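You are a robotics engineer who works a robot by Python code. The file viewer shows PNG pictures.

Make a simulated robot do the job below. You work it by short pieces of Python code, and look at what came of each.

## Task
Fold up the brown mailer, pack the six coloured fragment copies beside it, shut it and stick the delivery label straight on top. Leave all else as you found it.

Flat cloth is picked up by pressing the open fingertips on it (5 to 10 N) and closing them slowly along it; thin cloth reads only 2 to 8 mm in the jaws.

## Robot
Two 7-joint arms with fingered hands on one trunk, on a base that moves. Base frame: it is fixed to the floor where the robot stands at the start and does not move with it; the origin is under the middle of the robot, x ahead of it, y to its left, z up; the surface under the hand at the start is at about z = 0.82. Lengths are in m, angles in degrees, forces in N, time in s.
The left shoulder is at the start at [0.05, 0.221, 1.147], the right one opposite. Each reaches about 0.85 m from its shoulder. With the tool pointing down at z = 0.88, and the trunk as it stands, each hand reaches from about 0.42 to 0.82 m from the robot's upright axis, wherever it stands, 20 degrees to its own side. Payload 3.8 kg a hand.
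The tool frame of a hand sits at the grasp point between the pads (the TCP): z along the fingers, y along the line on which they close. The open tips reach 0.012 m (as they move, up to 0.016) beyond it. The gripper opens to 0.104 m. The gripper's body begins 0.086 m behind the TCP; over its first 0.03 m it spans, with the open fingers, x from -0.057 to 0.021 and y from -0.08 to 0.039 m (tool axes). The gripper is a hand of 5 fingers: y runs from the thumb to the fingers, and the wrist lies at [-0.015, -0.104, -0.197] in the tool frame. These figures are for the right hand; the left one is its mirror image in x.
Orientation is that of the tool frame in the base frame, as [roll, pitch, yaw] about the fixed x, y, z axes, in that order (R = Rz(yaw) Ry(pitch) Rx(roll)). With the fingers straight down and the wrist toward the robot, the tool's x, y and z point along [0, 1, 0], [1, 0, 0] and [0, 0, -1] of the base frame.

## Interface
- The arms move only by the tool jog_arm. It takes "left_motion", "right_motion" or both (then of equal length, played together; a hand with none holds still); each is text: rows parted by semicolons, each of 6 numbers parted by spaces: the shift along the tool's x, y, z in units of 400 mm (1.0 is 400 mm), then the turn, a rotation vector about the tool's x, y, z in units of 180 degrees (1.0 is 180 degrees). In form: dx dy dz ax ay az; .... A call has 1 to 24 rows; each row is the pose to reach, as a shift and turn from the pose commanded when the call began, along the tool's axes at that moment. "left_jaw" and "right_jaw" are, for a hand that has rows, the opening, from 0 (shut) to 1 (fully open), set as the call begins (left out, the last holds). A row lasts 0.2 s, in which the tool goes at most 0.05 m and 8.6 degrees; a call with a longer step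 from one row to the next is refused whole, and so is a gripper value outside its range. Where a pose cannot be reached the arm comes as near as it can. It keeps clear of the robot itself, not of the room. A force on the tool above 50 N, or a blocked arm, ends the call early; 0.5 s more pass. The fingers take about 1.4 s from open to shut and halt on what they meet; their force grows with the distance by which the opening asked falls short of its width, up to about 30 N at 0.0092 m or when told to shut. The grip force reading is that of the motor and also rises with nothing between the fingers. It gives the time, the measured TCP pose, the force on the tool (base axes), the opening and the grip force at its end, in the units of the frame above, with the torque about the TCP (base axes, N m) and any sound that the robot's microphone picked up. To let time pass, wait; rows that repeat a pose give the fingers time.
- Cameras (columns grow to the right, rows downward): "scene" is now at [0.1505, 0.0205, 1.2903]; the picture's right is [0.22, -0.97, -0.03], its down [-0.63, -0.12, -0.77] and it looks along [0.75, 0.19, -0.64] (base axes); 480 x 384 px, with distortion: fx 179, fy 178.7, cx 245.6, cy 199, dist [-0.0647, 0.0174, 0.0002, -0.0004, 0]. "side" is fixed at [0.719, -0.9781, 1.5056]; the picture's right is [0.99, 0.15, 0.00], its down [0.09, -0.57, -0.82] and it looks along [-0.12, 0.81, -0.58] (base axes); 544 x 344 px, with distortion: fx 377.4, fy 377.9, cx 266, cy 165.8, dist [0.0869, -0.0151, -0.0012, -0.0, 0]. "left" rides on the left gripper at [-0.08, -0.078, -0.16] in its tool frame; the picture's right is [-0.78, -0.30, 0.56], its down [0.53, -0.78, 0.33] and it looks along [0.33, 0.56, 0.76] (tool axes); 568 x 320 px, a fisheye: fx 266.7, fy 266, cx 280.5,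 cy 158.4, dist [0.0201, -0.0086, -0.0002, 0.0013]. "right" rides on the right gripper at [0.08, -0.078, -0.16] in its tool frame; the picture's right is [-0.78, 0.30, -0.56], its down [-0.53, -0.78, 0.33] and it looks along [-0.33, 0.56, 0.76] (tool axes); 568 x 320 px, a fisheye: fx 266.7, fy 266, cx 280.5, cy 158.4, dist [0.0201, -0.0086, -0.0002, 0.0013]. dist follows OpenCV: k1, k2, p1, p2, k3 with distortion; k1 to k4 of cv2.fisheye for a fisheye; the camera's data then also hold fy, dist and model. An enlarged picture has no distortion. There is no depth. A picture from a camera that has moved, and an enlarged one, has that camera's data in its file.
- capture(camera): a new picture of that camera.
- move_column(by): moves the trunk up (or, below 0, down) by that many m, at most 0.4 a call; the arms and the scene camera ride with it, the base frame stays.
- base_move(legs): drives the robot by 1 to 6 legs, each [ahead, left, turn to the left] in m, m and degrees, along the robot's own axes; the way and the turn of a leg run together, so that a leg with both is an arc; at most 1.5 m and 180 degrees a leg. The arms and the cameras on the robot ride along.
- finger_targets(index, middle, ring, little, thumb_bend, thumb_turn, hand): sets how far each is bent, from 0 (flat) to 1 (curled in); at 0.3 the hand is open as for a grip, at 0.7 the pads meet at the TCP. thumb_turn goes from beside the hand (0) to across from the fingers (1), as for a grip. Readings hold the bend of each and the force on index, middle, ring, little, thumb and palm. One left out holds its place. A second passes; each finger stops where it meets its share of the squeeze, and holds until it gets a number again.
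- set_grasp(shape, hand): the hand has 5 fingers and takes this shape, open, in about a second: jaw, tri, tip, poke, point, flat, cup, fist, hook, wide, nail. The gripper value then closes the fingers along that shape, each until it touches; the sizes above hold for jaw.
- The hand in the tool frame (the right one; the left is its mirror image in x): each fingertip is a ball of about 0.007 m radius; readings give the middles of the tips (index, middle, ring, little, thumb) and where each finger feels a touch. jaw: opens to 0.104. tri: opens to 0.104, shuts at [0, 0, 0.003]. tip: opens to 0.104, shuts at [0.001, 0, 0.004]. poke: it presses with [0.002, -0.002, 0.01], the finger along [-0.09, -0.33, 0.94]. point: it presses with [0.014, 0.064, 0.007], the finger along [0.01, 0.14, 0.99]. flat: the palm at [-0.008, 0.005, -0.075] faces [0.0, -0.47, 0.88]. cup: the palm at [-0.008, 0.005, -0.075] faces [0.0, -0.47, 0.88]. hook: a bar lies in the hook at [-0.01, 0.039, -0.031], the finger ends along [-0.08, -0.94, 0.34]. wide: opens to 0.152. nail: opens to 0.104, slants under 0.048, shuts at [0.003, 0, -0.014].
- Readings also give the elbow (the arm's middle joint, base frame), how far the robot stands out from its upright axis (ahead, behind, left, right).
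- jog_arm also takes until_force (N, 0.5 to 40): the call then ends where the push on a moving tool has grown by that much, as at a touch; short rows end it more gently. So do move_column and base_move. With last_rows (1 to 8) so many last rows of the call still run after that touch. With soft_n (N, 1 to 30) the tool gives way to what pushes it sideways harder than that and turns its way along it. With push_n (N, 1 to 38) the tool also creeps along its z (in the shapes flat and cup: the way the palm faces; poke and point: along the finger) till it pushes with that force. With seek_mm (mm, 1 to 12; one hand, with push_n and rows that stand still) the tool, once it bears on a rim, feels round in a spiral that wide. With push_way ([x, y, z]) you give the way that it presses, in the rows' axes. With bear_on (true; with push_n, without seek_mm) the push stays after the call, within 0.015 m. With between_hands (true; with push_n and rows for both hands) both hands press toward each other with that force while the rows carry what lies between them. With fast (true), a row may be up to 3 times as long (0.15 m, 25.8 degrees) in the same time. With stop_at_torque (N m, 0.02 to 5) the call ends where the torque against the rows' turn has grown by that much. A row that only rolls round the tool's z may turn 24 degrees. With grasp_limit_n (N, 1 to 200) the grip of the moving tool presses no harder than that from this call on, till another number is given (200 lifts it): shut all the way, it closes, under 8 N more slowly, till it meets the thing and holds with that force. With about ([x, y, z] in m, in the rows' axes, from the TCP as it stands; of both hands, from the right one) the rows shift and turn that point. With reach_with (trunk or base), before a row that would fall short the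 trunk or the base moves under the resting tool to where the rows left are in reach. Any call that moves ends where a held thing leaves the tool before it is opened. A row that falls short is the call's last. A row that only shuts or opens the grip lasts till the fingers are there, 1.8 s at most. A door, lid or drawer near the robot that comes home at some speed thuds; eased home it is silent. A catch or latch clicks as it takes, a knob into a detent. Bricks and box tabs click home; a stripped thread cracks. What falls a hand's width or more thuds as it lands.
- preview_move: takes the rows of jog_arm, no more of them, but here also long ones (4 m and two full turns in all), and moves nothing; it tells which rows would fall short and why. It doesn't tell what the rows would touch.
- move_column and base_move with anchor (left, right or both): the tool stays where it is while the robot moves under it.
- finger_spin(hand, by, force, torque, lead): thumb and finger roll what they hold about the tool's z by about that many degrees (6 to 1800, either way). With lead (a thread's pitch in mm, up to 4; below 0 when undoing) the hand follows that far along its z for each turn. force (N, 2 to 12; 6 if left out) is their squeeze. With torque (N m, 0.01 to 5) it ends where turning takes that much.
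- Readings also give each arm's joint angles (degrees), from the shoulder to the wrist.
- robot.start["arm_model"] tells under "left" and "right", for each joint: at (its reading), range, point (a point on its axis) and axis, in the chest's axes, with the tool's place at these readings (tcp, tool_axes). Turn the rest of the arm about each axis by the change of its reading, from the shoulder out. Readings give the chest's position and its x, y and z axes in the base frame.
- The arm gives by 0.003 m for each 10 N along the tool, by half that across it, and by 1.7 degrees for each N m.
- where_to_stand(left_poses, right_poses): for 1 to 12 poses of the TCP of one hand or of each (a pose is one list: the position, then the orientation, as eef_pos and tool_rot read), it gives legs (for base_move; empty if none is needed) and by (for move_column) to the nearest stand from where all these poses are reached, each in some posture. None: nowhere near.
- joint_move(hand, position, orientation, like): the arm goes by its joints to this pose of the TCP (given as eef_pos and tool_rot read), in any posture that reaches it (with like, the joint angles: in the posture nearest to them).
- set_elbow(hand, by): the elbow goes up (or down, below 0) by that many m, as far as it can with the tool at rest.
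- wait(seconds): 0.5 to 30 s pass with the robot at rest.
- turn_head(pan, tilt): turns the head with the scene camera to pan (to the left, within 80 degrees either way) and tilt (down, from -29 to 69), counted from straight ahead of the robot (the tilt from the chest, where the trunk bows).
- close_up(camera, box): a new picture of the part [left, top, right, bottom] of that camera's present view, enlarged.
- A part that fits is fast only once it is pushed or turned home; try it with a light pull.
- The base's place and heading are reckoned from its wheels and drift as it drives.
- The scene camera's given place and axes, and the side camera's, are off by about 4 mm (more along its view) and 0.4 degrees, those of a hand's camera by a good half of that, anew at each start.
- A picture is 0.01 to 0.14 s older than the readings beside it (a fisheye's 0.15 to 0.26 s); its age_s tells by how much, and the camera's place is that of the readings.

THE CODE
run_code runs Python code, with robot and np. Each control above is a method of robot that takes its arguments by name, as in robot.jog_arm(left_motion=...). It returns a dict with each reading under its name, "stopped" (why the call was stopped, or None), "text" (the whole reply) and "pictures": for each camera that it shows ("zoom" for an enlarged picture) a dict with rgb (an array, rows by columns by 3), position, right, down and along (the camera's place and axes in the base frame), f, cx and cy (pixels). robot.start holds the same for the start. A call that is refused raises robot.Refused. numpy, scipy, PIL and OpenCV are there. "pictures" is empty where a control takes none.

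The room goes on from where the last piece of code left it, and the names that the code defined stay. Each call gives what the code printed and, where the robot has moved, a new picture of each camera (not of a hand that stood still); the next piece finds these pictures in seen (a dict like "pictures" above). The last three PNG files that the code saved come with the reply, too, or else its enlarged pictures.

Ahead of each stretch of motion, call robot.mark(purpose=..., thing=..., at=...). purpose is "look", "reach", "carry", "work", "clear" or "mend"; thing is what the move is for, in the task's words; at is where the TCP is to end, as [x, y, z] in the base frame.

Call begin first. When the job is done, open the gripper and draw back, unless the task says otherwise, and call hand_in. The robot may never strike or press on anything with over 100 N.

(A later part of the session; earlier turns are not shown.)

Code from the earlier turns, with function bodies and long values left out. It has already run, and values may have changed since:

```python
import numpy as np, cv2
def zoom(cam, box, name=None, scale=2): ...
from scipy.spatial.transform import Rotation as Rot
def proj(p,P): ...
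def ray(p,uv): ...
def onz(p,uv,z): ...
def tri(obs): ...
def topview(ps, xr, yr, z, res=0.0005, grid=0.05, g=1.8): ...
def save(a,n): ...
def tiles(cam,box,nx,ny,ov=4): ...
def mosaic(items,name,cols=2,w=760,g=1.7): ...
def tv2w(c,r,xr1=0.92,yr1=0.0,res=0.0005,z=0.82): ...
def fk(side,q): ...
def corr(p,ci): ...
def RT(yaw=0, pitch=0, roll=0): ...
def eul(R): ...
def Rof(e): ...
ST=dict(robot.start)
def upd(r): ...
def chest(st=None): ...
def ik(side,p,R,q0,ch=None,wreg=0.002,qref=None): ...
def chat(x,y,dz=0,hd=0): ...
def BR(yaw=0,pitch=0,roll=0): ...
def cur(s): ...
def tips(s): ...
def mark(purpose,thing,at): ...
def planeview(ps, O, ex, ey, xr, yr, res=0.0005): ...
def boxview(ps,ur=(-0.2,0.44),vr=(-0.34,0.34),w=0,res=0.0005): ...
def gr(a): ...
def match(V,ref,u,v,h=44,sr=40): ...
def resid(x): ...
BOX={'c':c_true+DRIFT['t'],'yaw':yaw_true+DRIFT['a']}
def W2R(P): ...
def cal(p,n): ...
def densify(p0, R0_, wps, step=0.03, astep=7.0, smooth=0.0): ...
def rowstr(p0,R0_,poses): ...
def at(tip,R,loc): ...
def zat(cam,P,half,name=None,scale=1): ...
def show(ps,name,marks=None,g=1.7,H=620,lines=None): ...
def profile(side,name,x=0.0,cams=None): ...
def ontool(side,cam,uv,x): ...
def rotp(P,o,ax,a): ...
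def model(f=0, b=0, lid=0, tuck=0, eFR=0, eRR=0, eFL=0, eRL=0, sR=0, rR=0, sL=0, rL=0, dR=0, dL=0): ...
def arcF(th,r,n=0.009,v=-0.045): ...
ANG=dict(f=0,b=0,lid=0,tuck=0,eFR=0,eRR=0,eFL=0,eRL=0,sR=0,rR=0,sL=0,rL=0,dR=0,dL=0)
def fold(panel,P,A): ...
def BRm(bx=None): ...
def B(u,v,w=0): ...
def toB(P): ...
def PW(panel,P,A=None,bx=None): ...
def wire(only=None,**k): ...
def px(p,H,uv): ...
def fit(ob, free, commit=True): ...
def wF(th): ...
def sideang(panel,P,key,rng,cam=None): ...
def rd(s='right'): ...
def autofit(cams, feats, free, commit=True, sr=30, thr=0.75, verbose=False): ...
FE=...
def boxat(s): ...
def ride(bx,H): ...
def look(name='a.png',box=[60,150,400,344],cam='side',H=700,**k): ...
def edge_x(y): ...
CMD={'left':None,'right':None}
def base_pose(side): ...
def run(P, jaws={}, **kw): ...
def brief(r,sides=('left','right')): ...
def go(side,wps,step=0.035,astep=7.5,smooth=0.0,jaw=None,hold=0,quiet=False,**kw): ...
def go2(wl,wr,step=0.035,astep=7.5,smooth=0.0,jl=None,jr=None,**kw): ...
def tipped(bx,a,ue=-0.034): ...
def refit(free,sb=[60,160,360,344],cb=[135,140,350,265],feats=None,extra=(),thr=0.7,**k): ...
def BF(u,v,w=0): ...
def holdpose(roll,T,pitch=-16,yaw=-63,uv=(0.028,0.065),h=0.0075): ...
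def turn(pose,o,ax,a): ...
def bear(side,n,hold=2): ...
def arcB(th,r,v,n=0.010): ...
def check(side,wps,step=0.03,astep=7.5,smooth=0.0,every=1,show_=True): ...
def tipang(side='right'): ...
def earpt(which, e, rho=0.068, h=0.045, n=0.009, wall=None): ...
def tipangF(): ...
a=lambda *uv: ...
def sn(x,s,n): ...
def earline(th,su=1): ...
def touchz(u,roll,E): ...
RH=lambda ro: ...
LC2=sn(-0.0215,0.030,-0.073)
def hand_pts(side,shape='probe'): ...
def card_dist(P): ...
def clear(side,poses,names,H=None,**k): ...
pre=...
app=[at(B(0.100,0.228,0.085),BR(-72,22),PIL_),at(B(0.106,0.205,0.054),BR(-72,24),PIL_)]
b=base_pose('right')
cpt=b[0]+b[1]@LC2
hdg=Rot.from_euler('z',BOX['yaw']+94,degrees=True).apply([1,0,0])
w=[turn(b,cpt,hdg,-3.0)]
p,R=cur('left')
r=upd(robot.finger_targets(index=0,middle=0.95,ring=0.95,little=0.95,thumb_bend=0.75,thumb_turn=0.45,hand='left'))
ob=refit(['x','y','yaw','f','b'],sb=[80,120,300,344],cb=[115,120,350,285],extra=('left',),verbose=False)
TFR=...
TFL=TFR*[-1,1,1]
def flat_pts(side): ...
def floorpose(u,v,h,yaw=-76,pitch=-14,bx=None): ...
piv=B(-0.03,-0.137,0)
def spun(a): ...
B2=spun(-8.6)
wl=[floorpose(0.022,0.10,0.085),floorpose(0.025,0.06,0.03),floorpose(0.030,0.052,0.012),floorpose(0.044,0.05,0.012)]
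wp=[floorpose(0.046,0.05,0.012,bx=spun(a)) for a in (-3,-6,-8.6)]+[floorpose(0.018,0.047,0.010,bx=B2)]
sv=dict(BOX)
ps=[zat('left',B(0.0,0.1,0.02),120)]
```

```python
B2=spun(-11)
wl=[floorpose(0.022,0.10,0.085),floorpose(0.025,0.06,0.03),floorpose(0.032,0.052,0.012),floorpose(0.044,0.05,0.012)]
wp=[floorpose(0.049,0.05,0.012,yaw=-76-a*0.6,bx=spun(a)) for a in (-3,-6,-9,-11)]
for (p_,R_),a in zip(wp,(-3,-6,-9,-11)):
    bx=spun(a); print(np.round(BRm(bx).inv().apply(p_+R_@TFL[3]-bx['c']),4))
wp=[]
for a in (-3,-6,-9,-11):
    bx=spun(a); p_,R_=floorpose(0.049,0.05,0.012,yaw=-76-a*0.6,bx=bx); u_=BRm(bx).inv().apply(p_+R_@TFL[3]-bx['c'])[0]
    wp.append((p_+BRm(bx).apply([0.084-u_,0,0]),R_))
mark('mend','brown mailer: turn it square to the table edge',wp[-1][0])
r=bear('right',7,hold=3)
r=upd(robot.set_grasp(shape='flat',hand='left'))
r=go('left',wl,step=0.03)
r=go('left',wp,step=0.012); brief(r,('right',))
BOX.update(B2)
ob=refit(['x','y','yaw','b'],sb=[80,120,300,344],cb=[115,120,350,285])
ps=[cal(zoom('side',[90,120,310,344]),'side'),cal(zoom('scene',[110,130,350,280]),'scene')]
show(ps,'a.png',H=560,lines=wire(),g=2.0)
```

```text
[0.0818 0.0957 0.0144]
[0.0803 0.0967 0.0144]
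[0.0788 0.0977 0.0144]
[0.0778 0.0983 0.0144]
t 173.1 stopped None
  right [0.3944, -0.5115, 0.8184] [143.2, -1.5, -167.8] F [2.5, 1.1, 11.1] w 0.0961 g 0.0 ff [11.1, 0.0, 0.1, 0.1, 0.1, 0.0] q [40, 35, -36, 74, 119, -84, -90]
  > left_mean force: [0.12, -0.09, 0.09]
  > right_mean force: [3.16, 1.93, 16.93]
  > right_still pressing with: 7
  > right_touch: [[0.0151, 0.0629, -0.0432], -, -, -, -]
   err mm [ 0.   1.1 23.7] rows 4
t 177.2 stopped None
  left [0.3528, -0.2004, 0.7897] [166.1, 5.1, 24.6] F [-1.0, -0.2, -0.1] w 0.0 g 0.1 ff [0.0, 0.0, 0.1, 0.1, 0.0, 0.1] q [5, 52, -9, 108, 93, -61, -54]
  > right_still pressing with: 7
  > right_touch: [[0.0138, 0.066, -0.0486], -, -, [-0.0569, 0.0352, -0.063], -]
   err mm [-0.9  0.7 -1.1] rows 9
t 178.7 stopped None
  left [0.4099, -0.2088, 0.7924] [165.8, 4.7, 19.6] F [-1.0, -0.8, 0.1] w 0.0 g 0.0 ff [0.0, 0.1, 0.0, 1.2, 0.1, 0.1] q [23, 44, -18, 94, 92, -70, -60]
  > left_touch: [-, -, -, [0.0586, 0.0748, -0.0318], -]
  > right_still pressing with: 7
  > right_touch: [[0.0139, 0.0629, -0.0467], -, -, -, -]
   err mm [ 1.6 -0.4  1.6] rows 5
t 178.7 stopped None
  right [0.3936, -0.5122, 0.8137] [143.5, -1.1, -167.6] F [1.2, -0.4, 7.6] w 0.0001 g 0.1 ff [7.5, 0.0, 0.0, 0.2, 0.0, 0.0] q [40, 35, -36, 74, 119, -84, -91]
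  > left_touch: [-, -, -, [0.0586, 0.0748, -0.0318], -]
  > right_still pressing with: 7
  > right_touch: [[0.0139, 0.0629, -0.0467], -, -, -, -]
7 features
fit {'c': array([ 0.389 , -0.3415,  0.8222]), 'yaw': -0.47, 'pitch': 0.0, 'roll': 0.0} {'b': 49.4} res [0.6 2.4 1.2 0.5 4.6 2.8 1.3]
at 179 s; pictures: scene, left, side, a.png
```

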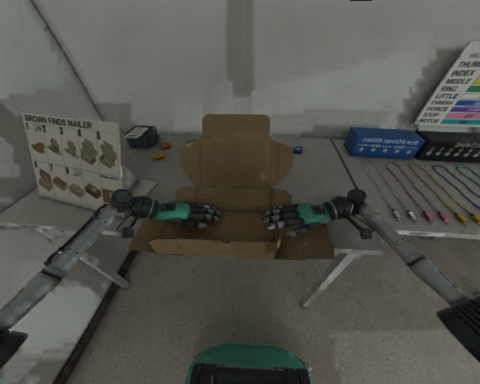

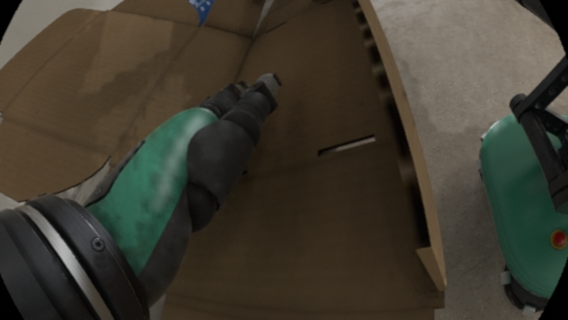

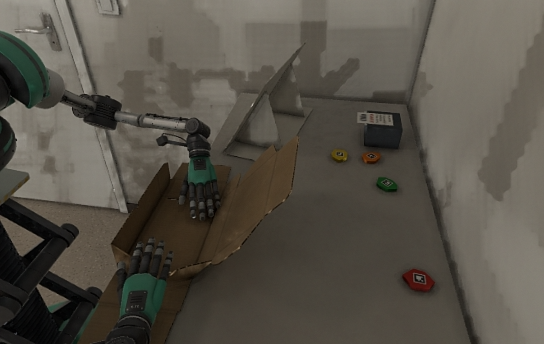

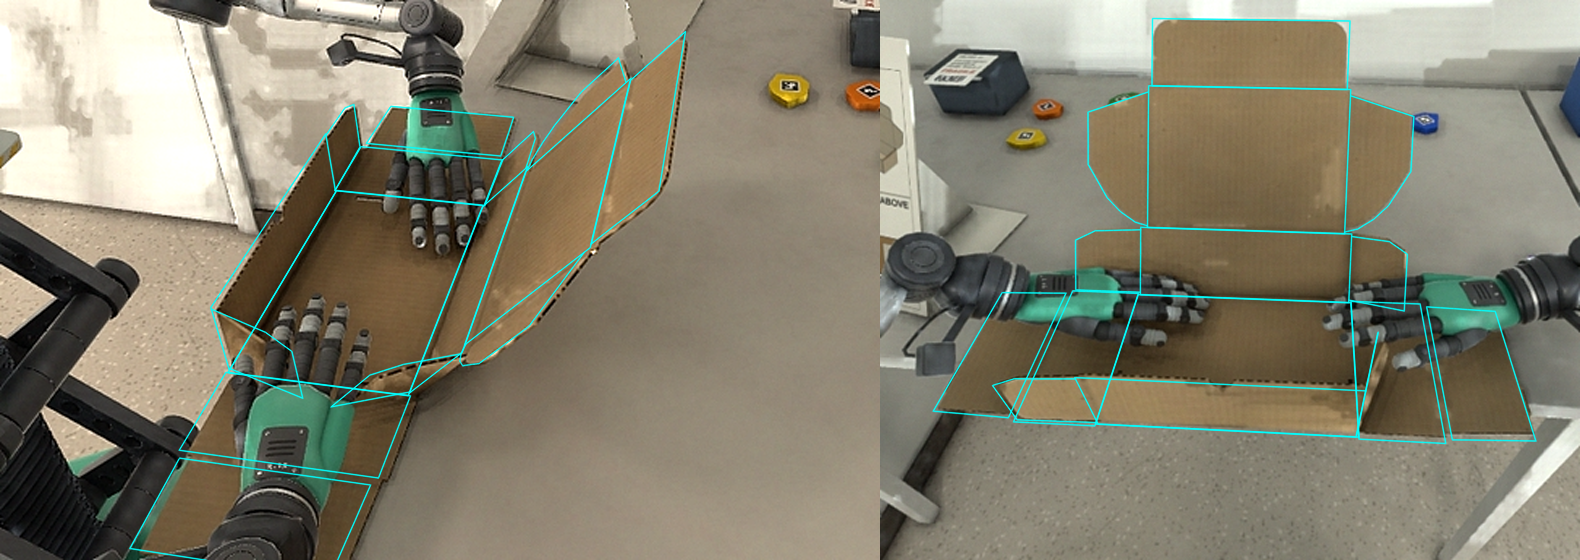

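```python
BOX['c']=np.array([0.391,-0.342,0.8222]); BOX['yaw']=0.0
w=[floorpose(0.034,0.048,0.012,yaw=-70),floorpose(0.020,0.047,0.0105,yaw=-70),floorpose(0.020,0.047,0.003,yaw=-70)]
mark('work','brown mailer: hold its floor down',w[-1][0])
r=go('left',w,step=0.014)
r=bear('left',22,hold=2)
p,R=cur('right')
w=[(p+np.array([0,0.003,0.018]),R),(p+np.array([-0.004,-0.005,0.055]),R)]
mark('clear','brown mailer: right ears',w[-1][0])
r=go('right',w,step=0.02)
ANG.update(f=81,b=52,eRR=80,eFR=85)
ob=refit(['x','y','yaw','b'],sb=[80,120,300,344],cb=[115,120,350,285],extra=('right',))
ps=[cal(zoom('side',[80,150,300,344]),'side'),zat('right',B(0.0,-0.13,0.04),110),zat('scene',B(0.0,-0.13,0.05),45)]
show(ps,'a.png',H=500,lines=wire(),g=2.0)
```

```text
t 180.0 stopped None
  left [0.3644, -0.2086, 0.783] [165.7, 5.3, 20.5] F [1.3, 0.0, 2.3] w 0.0 g 0.1 ff [0.0, 1.4, 0.5, 0.6, 0.1, 0.0] q [11, 49, -13, 104, 93, -65, -58]
  > left_touch: [-, [0.0123, 0.1062, -0.0151], [0.0339, 0.097, -0.0189], [0.0548, 0.0721, -0.0282], -]
  > right_still pressing with: 7
  > right_touch: [[0.0139, 0.0636, -0.0482], -, -, [-0.0552, 0.0268, -0.0688], -]
   err mm [ 1.  -0.7  1.2] rows 4
t 181.1 stopped None
  left [0.3641, -0.2095, 0.7759] [163.6, 4.5, 20.5] F [-0.4, 3.7, 11.9] w 0.0 g 0.1 ff [0.7, 4.2, 4.6, 1.7, 0.1, 0.1] q [10, 48, -12, 102, 94, -64, -62]
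  > left_mean force: [-0.16, 2.6, 9.07]
  > left_still pressing with: 22
  > left_touch: [[-0.0111, 0.0965, -0.0198], [0.0106, 0.1064, -0.0175], [0.0333, 0.0985, -0.022], [0.0552, 0.0738, -0.031], -]
  > right_mean force: [1.64, -0.45, 6.2]
  > right_still pressing with: 7
  > right_touch: [[0.0126, 0.0639, -0.0479], -, -, -, -]
   err mm [ 0.7 -1.6 -5.9] rows 3
t 182.5 stopped None
  right [0.3879, -0.5179, 0.8687] [143.9, -1.0, -167.4] F [-0.4, -0.1, -0.2] w 0.0964 g 0.0 ff [0.0, 0.0, 0.0, 0.1, 0.0, 0.0] q [40, 39, -33, 82, 120, -84, -83]
  > left_still pressing with: 22
  > left_touch: [[-0.0119, 0.0956, -0.0205], [0.0113, 0.1059, -0.0179], [0.0333, 0.0982, -0.0232], [0.0547, 0.0737, -0.0322], -]
   err mm [-2.1 -0.6  3. ] rows 4
12 features
fit {'c': array([ 0.3944, -0.3441,  0.8222]), 'yaw': -0.07, 'pitch': 0.0, 'roll': 0.0} {'b': 53.7} res [0.5 5.4 7.8 1.1 2.8 6.2 7.6 6.  4.3 4.  1.1 6.7]
at 182 s; pictures: scene, right, left, side, a.png
```

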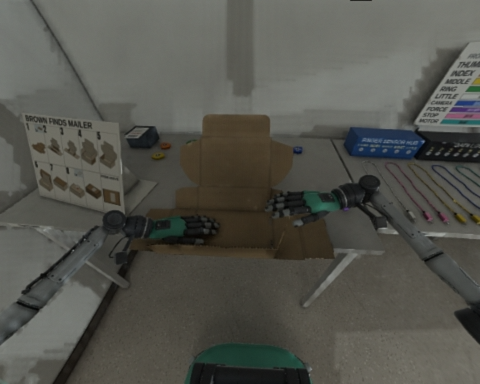

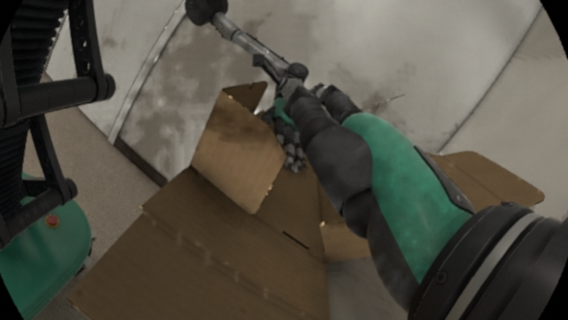

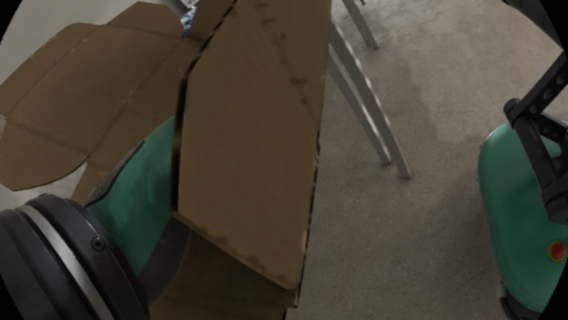

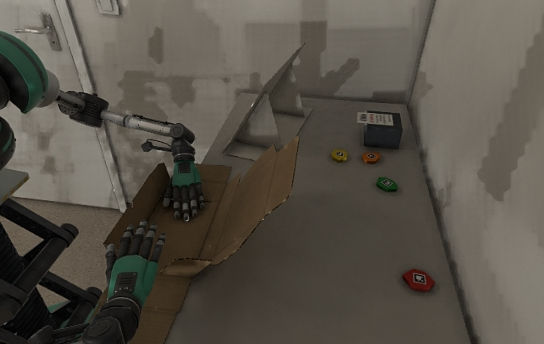

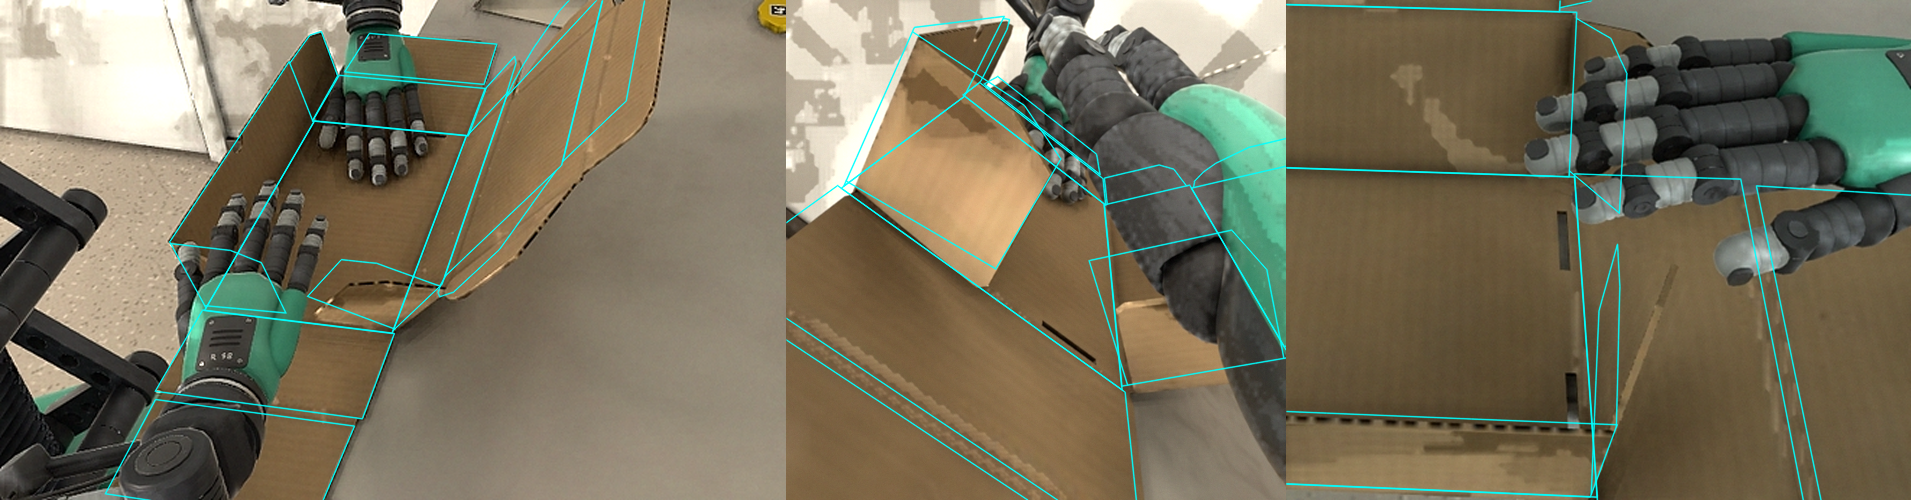

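```python
ANG.update(b=50,eRR=62,eFR=70,f=81)
EDGE=[np.array([[edge_x(y),y,0.8202] for y in (-0.8,-0.6,-0.3,0.0)])]
ps=[zat('scene',B(-0.04,-0.27,0.0),36),zat('right',B(-0.04,-0.25,0.0),90)]
show(ps,'a.png',H=560,lines=wire()+EDGE,g=2.0)
MT=TFR[1]
def flapP(sig,phi,r,u,n=0.008,sg=-1):
    # point r from the roll along the inner wall, n off its outer face
    s=np.radians(sig); a=np.radians(sig+phi); h=np.radians(sig+phi/2)
    o=0.129+0.082*np.cos(s)+0.007*np.cos(h)+r*np.cos(a)+n*np.sin(a); z=0.082*np.sin(s)+0.007*np.sin(h)+r*np.sin(a)-n*np.cos(a)
    return B(u,sg*o,z)
nud=[at(B(-0.020,-0.160,0.105),BR(92,-28),MT),at(B(-0.022,-0.178,0.055),BR(86,-20),MT),at(B(-0.022,-0.140,0.052),BR(86,-20),MT),at(B(-0.024,-0.104,0.052),BR(86,-20),MT)]
und=[at(B(-0.030,-0.175,0.052),BR(82,-20),MT),at(B(-0.075,-0.255,0.040),BR(58,-22),MT),at(B(-0.104,-0.296,0.012),BR(40,-24),MT),at(B(-0.098,-0.294,-0.019),BR(35,-25),MT),at(B(-0.059,-0.270,-0.019),BR(35,-25),MT)]
sg_=[0,8,16,26,38,50,62,74,86,94]
lift=[at(flapP(s,0,np.interp(s,[0,40,90],[0.053,0.058,0.062]),np.interp(s,[0,16,74],[-0.059,-0.056,-0.012])),BR(np.interp(s,[0,16,74],[35,42,88]),np.interp(s,[0,30,90],[-25,-25,-16])),MT) for s in sg_]
bend=[at(flapP(94,f,0.062,-0.012),BR(88,np.interp(f,[0,50],[-16,-10])),MT) for f in (12,25,38,50)]
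o=check('right',nud+und+lift+bend)
for p_,R_ in und[-2:]+lift[:3]: print(np.round([toB(p_+R_@t) for t in TFR],3).tolist())
print('edge u',[round(edge_x(B(0,v)[1])-B(0,v)[0],4) for v in(-0.33,-0.27,-0.13)])
print(np.round([x[3][3] for x in o[::4]],2))
```

```text
right 29 rows; max err 0.0 0.0 qmin [-57.  31. -31.  89.  94. -81. -81.] qmax [ 42.  72.  30. 129. 122. -24. -46.]
  preview: every row is in reach | right fingertips at the last pose, as now bent (base frame): [[0.359, -0.428, 0.956], [0.382, -0.418, 0.952], [0.404, -0.427, 0.955], [0.425, -0.453, 0.963], [0.329, -0.47, 0.971]]
[[-0.121, -0.282, -0.022], [-0.098, -0.294, -0.019], [-0.093, -0.317, -0.018], [-0.102, -0.35, -0.02], [-0.175, -0.284, -0.015]]
[[-0.082, -0.258, -0.022], [-0.059, -0.27, -0.019], [-0.054, -0.293, -0.018], [-0.063, -0.326, -0.02], [-0.136, -0.26, -0.015]]
[[-0.082, -0.259, -0.011], [-0.059, -0.271, -0.008], [-0.054, -0.294, -0.007], [-0.063, -0.327, -0.009], [-0.136, -0.261, -0.004]]
[[-0.081, -0.261, 0.009], [-0.058, -0.272, 0.012], [-0.051, -0.295, 0.013], [-0.058, -0.328, 0.011], [-0.135, -0.266, 0.016]]
[[-0.08, -0.261, 0.029], [-0.056, -0.27, 0.032], [-0.048, -0.292, 0.033], [-0.053, -0.326, 0.031], [-0.133, -0.269, 0.036]]
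edge u [np.float64(-0.0444), np.float64(-0.0425), np.float64(-0.038)]
[[ 0.11 -0.83  0.97]
 [ 0.05 -0.87  1.  ]
 [ 0.03 -0.89  1.02]
 [-0.16 -0.86  1.03]
 [-0.2  -0.81  1.  ]
 [-0.12 -0.87  1.02]
 [ 0.04 -0.88  1.01]
 [ 0.12 -0.84  0.99]]
at 182 s; pictures: scene, side, a.png
```

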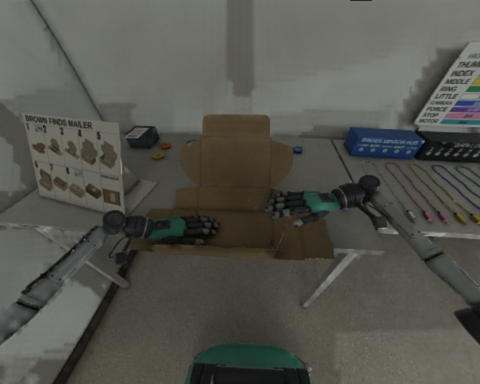

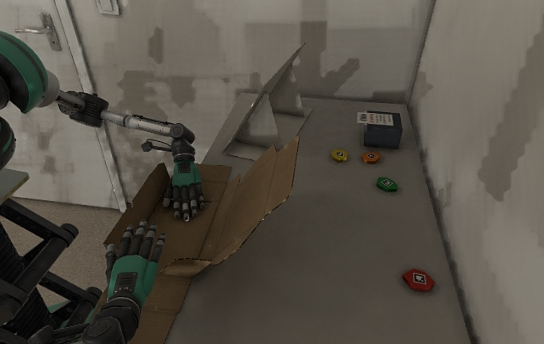

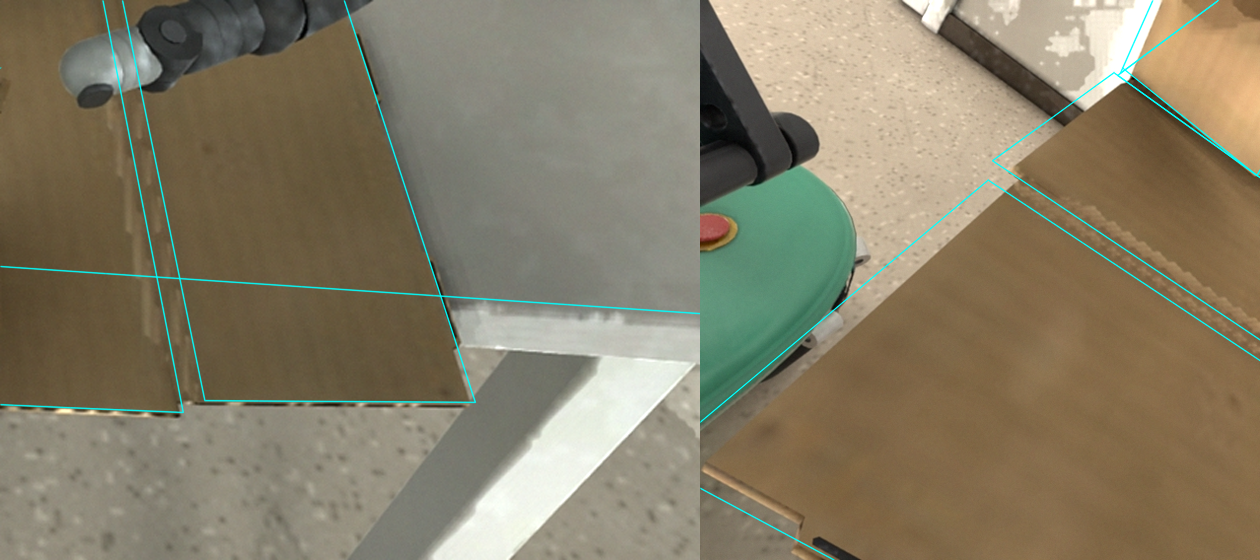

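```python
mark('work','brown mailer: right front ear',nud[-1][0])
r=go('right',nud,step=0.022)
pn=cal(zoom('scene',[215,170,345,275]),'scene')
und=[at(B(-0.030,-0.175,0.052),BR(82,-20),MT),at(B(-0.075,-0.250,0.042),BR(60,-22),MT),at(B(-0.104,-0.290,0.014),BR(45,-24),MT),at(B(-0.100,-0.292,-0.016),BR(42,-25),MT)]
mark('reach','brown mailer: right end flap',und[-1][0])
r=go('right',und,step=0.035)
ANG.update(eFR=88)
ps=[pn,cal(zoom('scene',[215,170,375,300]),'scene'),zat('right',B(-0.06,-0.27,0.0),70)]
show(ps,'a.png',H=500,lines=wire()+EDGE,g=2.0,marks=tips('right'))
```

```text
t 184.8 stopped None
  right [0.3518, -0.5381, 0.8211] [160.3, 0.3, 176.0] F [-0.2, -0.8, -0.4] w 0.0964 g 0.1 ff [0.2, 0.1, 0.1, 0.0, 0.0, 0.0] q [26, 54, -32, 107, 105, -61, -67]
  > left_still pressing with: 22
  > left_touch: [[-0.0108, 0.0929, -0.0185], [0.0112, 0.1053, -0.0157], [0.0336, 0.0964, -0.0207], [0.0556, 0.0729, -0.0288], -]
   err mm [-0.8  1.9  1.5] rows 9
t 187.7 stopped None
  right [0.2227, -0.6866, 0.7412] [155.2, -0.1, 131.9] F [0.0, -0.1, 0.2] w 0.0964 g 0.0 ff [0.1, 0.0, 0.1, 0.1, 0.1, 0.0] q [-43, 20, 27, 123, 96, -52, -80]
  > left_still pressing with: 22
  > left_touch: [-, [0.0108, 0.1048, -0.0167], [0.0329, 0.0947, -0.0192], [0.0546, 0.0723, -0.0284], -]
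   err mm [ 1.5 -0.2 -2.5] rows 8
at 188 s; pictures: scene, right, left, side, a.png
```

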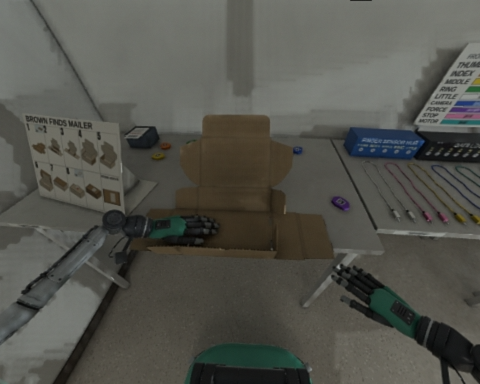

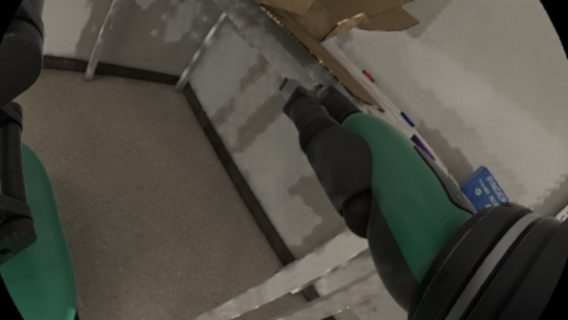

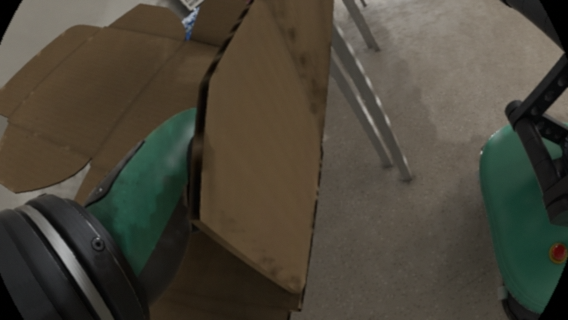

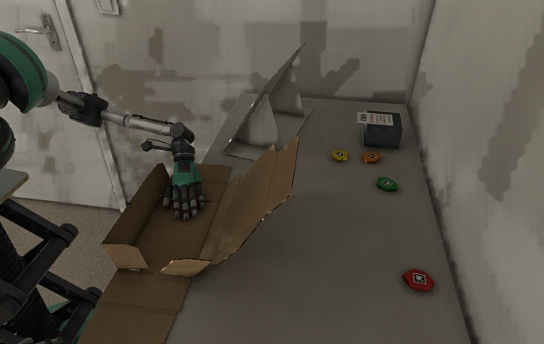

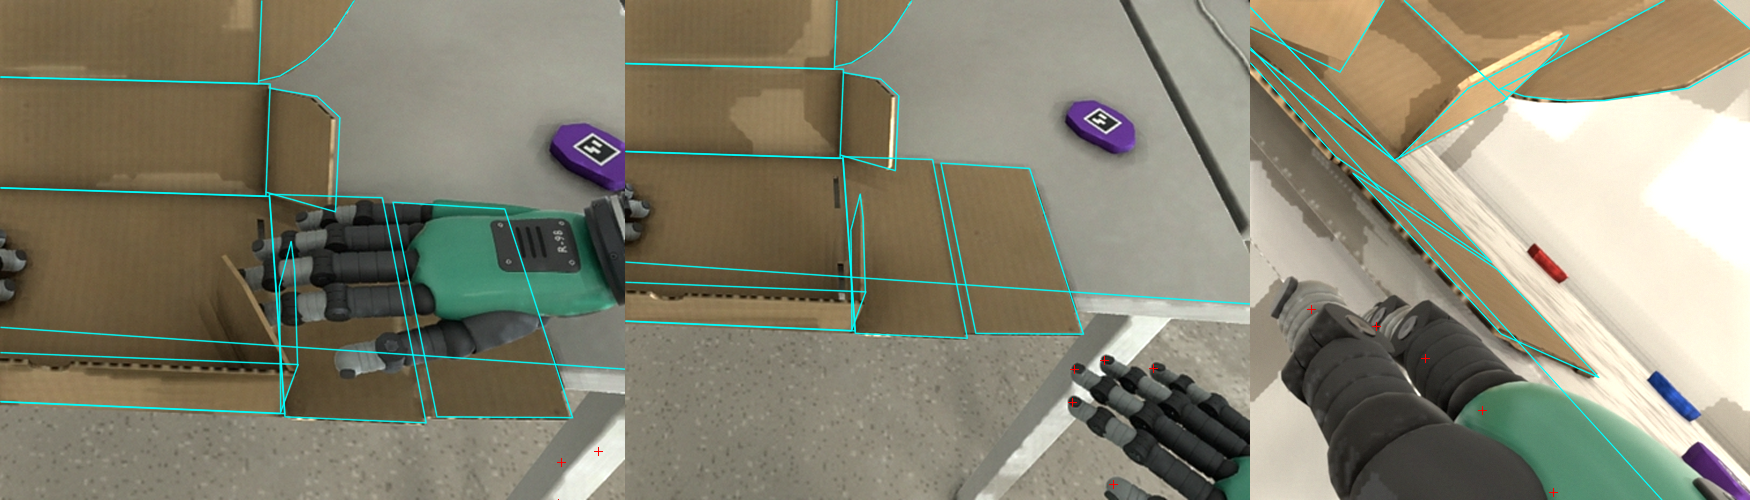

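```python
sg_=[0,8,16,26,38,50,62,74,86,94]
lift=[at(flapP(s,0,np.interp(s,[0,40,90],[0.048,0.055,0.062]),np.interp(s,[0,12,74],[-0.064,-0.060,-0.012])),BR(np.interp(s,[0,12,74],[42,46,88]),np.interp(s,[0,30,90],[-25,-25,-16])),MT) for s in sg_]
w=[at(B(-0.080,-0.277,-0.018),BR(42,-25),MT),at(B(-0.064,-0.266,-0.018),BR(42,-25),MT)]+lift[:7]
mark('work','brown mailer: raise the right end wall',lift[-1][0])
r=go('right',w,step=0.02,astep=6)
ANG.update(sR=62)
ps=[cal(zoom('side',[60,150,300,344]),'side'),cal(zoom('scene',[215,160,365,280]),'scene')]
show(ps,'a.png',H=560,lines=wire(),g=2.0)
```

```text
t 190.6 stopped None
  right [0.3438, -0.6405, 0.8943] [159.7, -0.3, 170.0] F [0.8, -1.9, -1.0] w 0.0964 g 0.1 ff [0.0, 0.9, 0.2, 0.1, 0.0, 0.1] q [8, 54, 3, 110, 107, -78, -63]
  > left_still pressing with: 22
  > left_touch: [-, [0.011, 0.1053, -0.0161], [0.0331, 0.0961, -0.0199], -, -]
  > right_touch: [-, [-0.0074, 0.112, -0.0167], -, -, -]
   err mm [-1.7 -2.   0.9] rows 12
at 191 s; pictures: scene, right, side, a.png
```

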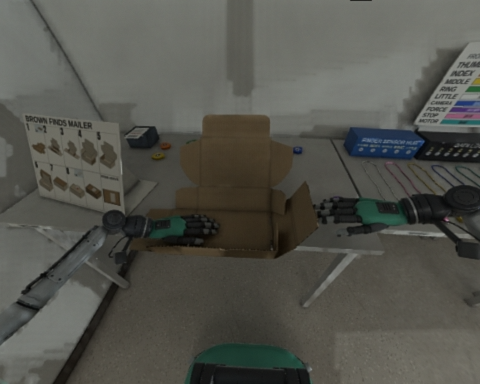

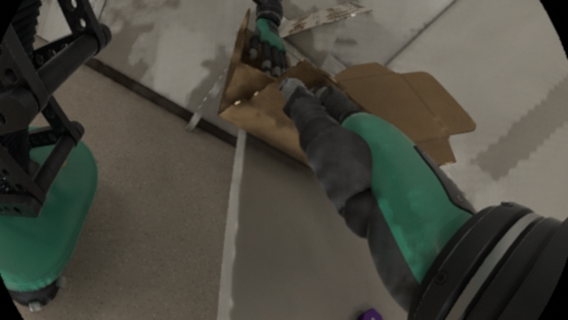

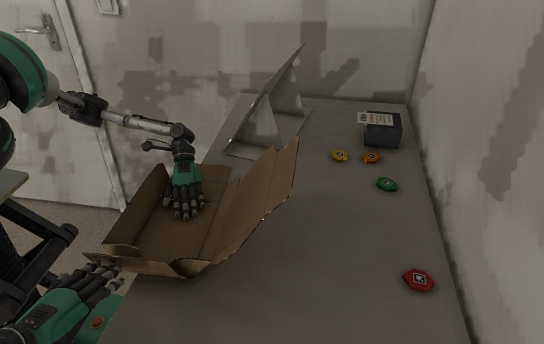

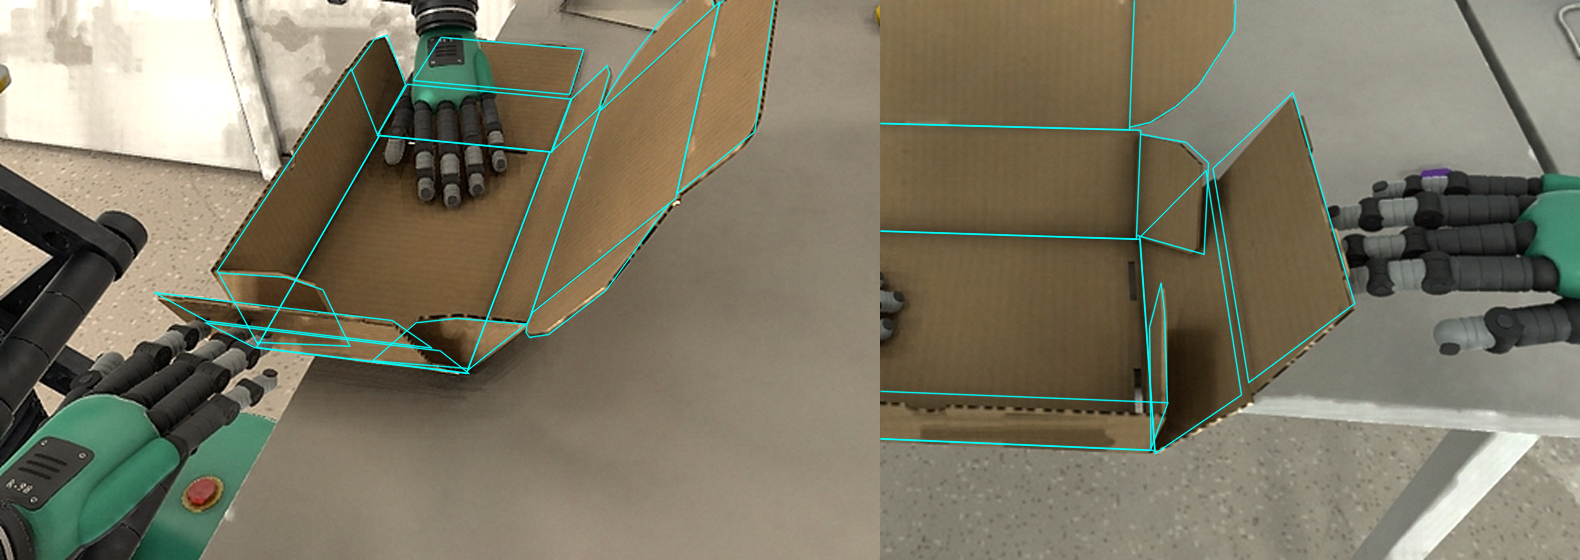

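```python
bend=[at(flapP(94,f,0.064,-0.012),BR(88,np.interp(f,[0,50],[-16,-10])),MT) for f in (12,24,36,46)]
mark('work','brown mailer: right end wall and its roll',bend[-1][0])
r=go('right',lift[7:]+bend,step=0.016,astep=6)
ANG.update(sR=94,rR=46,eRR=105,eFR=100)
ps=[cal(zoom('side',[60,150,300,344]),'side'),cal(zoom('scene',[200,150,350,270]),'scene')]
show(ps,'a.png',H=560,lines=wire(),g=2.0)
ps=[zat('scene',B(0,-0.11,0.08),42),zat('right',B(0,-0.12,0.08),110),zat('side',B(0,-0.11,0.08),60)]
show(ps,'b.png',H=480,g=2.2)
```

```text
t 192.9 stopped None
  right [0.3651, -0.5213, 0.9224] [168.6, -0.1, 177.9] F [0.3, -0.5, 2.3] w 0.0964 g 0.1 ff [0.0, 2.2, 0.1, 0.0, 0.0, 0.0] q [38, 43, -24, 112, 92, -82, -46]
  > left_still pressing with: 22
  > left_touch: [-, [0.0113, 0.105, -0.0158], [0.0333, 0.0962, -0.0199], -, -]
  > right_touch: [-, [-0.009, 0.1134, -0.0189], -, -, -]
   err mm [-2.4 -0.8  3.4] rows 9
at 193 s; pictures: scene, right, side, a.png, b.png
```

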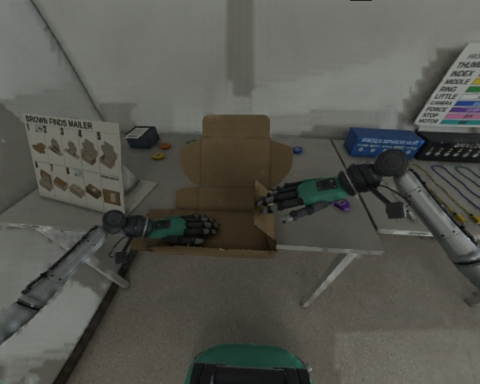

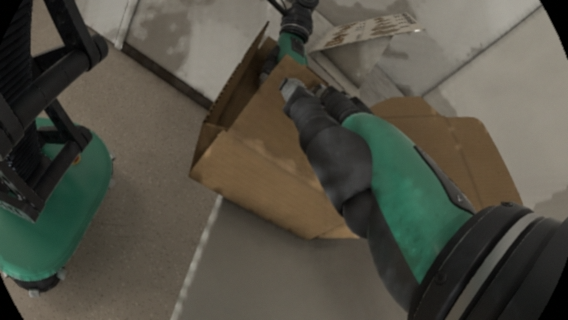

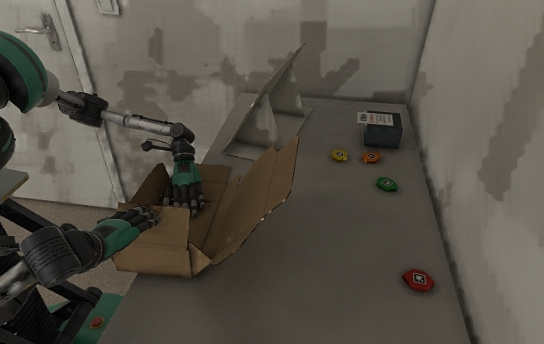

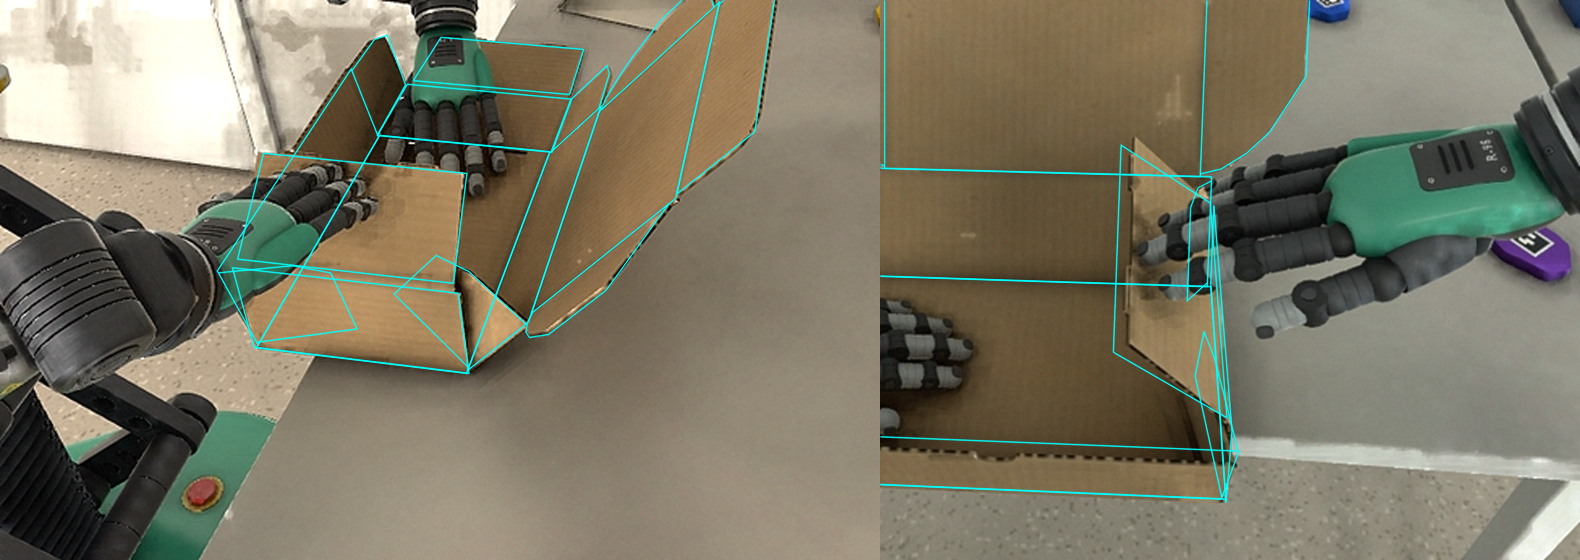

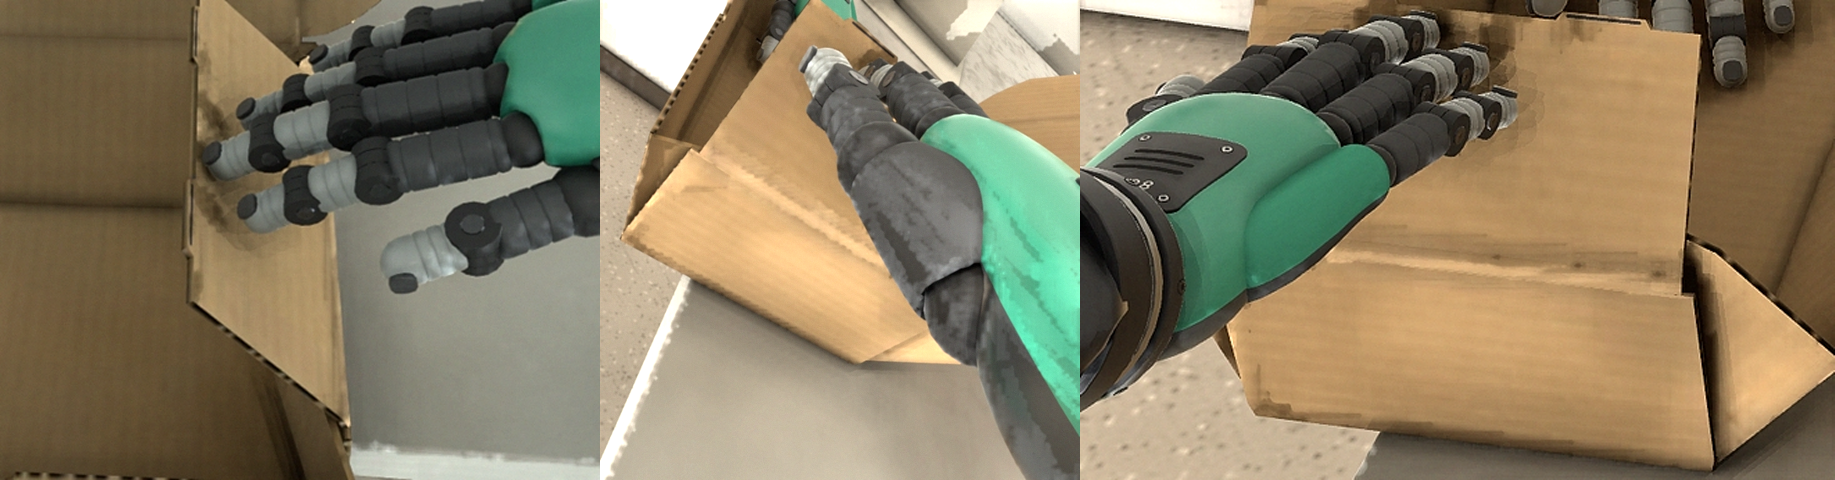

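```python
ANG.update(sR=92,rR=41)
MJL=np.array([0.011,0.034,0.004])   # middle tip at jaw 0.5
def tuck_edge(th,v): return PW('tuck',(0.408,v),dict(ANG,b=th))[0]
def hook(th,v=0.04,dx=0.006,dz=-0.018,yaw=-6,pitch=-4): return at(tuck_edge(th,v)+np.array([dx,0,dz]),BR(yaw,pitch),MJL)
p,R=cur('left')
up1=[(p+np.array([0,0.002,0.025]),R),at(B(0.025,0.075,0.085),BR(-66,-14),TFL[1]),at(B(0.07,0.085,0.17),BR(-45,-14),TFL[1]),at(B(0.17,0.07,0.27),BR(-22,-12),TFL[1])]
ov=[hook(50,dx=0.004,dz=0.028,yaw=-10),hook(50,dx=0.016,dz=0.004),hook(50,dx=0.014,dz=-0.018)]
pull=[hook(t) for t in (50,56,62,68,74,81)]
o=check('left',up1+ov+pull); print(np.round([x[0] for x in o[::3]]))
clear('left',up1,['front','eFL','back','eRL','lid','dL','tuck'],H=flat_pts('left'))
print(np.round(tuck_edge(50,0.04),3))
ob=refit(['b'],sb=[150,120,320,300],cb=[160,100,320,220],feats=[f for f in FE if f[0] in('lid','dL','dR','eRL')],commit=False)
ps=[zat('side',tuck_edge(50,0.0),60),zat('scene',tuck_edge(50,0.0),50)]
show(ps,'a.png',H=500,lines=wire(),g=2.0)
```

```text
left 26 rows; max err 0.0 0.0 qmin [   7.    8.  -42.   48.   35. -107.  -62.] qmax [ 90.  60.   1. 127.  97. -60.  37.]
  preview: every row is in reach | left fingertips at the last pose, as now bent (base frame): [[0.608, -0.356, 1.137], [0.621, -0.334, 1.133], [0.614, -0.312, 1.139], [0.595, -0.288, 1.152], [0.565, -0.381, 1.157]]
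[[   9.   48.  -11.  103.   97.  -64.  -62.]
 [   8.   57.   -2.  116.   93.  -63.  -45.]
 [  16.   60.   -2.  127.   76.  -62.   -8.]
 [  44.   49.  -19.  123.   58.  -79.   15.]
 [  64.   35.  -31.  106.   47.  -88.   21.]
 [  79.   22.  -37.   80.   41.  -87.   19.]
 [  90.    8.  -42.   48.   36.  -78.   18.]
 [  83.   15.  -41.   72.   36.  -89.   26.]
 [  80.   21.  -38.   93.   39. -103.   34.]]
  tip [-0.008  0.055  0.029] box 0.011(6) card 0.113(13) table 0.023(0)
  tip [-0.     0.077  0.084] box 0.038(5) card 0.146(12) table 0.078(0)
  tip [0.046 0.078 0.169] box 0.107(2) card 0.190(10) table 0.163(0)
  tip [0.15  0.054 0.269] box 0.100(1) card 0.209(3) table 0.263(0)
[ 0.687 -0.305  1.07 ]
9 features
fit {'c': array([ 0.3944, -0.3441,  0.8222]), 'yaw': -0.07, 'pitch': 0.0, 'roll': 0.0} {'b': 49.7} res [1.4 2.8 4.8 1.  2.2 2.  3.  2.6 2.1]
at 193 s; pictures: scene, side, a.png
```

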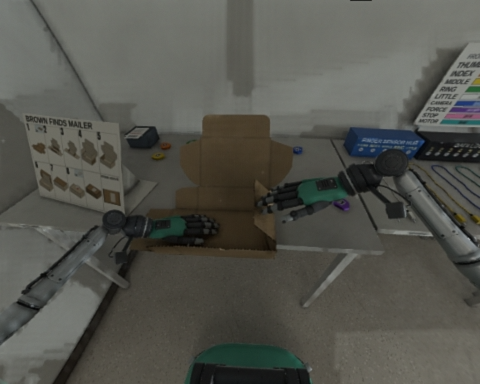

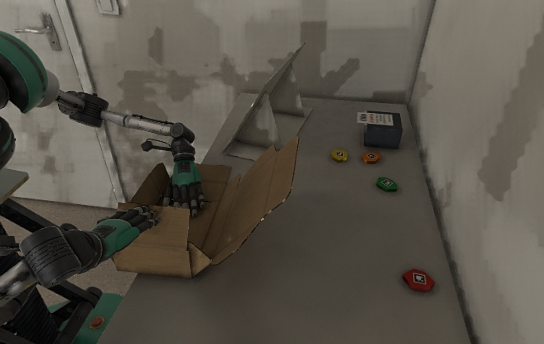

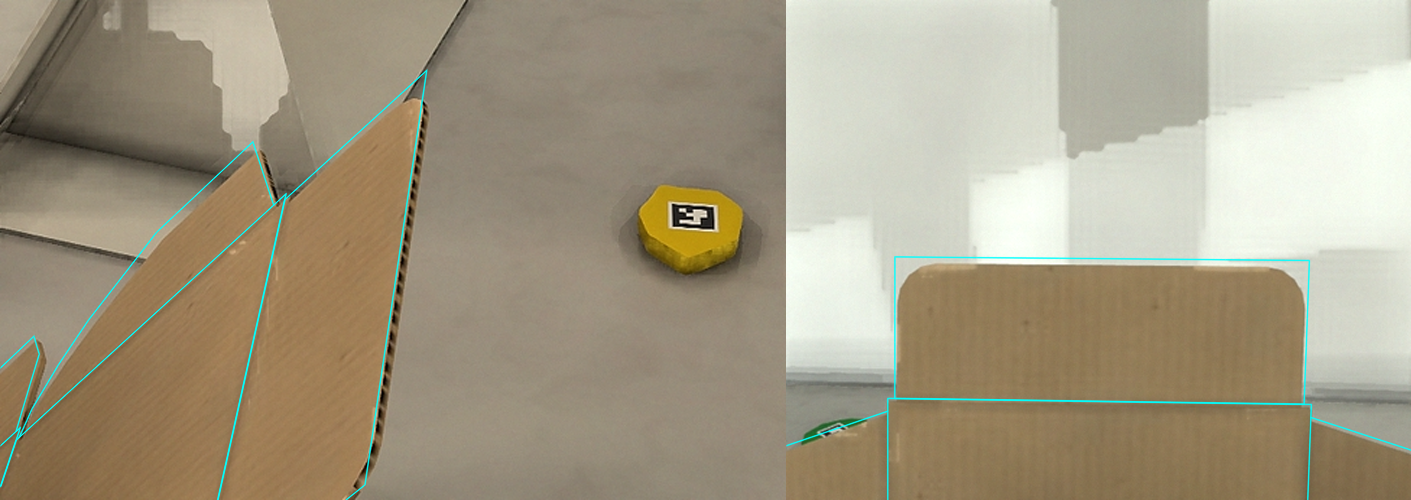

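```python
ANG['b']=49.3
ov=[hook(49.3,dx=0.004,dz=0.028,yaw=-10),hook(49.3,dx=0.015,dz=0.004),hook(49.3,dx=0.013,dz=-0.018)]
mark('reach','brown mailer: lid, by its tuck flap',ov[-1][0])
br=base_pose('right')
r=go2(up1,[(br[0]+np.array([0,-0.004,0]),br[1])],step=0.04)
r=upd(robot.set_grasp(shape='jaw',hand='left')); CMD['left']=None
r=go('left',ov,step=0.03,jaw=0.5); brief(r,('right',)); print(ST['left_fingertips'])
ps=[cal(zoom('side',[60,60,360,320]),'side'),cal(zoom('scene',[150,60,350,270]),'scene')]
show(ps,'a.png',H=600,lines=wire(),g=2.0)
```

```text
t 195.9 stopped None
  left [0.4793, -0.2631, 1.0408] [171.8, -2.0, 67.7] F [0.5, 0.6, 0.4] w 0.0 g 0.0 ff [0.0, 0.1, 0.0, 0.1, 0.0, 0.1] q [60, 40, -31, 115, 50, -89, 22]
  right [0.3671, -0.5252, 0.9209] [169.1, -0.1, 177.9] F [0.3, -1.1, 0.3] w 0.0964 g 0.0 ff [0.0, 0.4, 0.1, 0.0, 0.1, 0.0] q [37, 44, -24, 112, 92, -82, -46]
  > right_touch: [-, [-0.0144, 0.1166, -0.0223], -, -, -]
   err mm [ 11.3 -15.9 -10.3] [-0.4 -0.7  1.9] rows 9 1
t 199.3 stopped None
  left [0.6679, -0.3124, 1.0562] [176.2, -0.5, 83.9] F [0.7, 0.0, -0.4] w 0.052 g 0.0 ff [0.0, 0.1, 0.1, 0.0, 0.1, 0.1] q [88, 9, -42, 51, 35, -78, 20]
  > right_touch: [-, [-0.0151, 0.1128, -0.0191], -, -, -]
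   err mm [ 0.3 -0.6  4.7] rows 9
t 199.3 stopped None
  right [0.3669, -0.5259, 0.921] [169.1, 0.0, 177.9] F [0.0, 0.4, -0.8] w 0.0964 g 0.1 ff [0.0, 0.6, 0.0, 0.0, 0.0, 0.1] q [37, 44, -24, 112, 92, -82, -46]
  > right_touch: [-, [-0.0151, 0.1128, -0.0191], -, -, -]
[[-0.0061, 0.0332, 0.0038], [0.011, 0.0326, 0.0041], [0.027, 0.034, 0.0], [0.043, 0.036, -0.0118], [0.0003, -0.0337, 0.0035]]
at 199 s; pictures: scene, right, left, side, a.png
```

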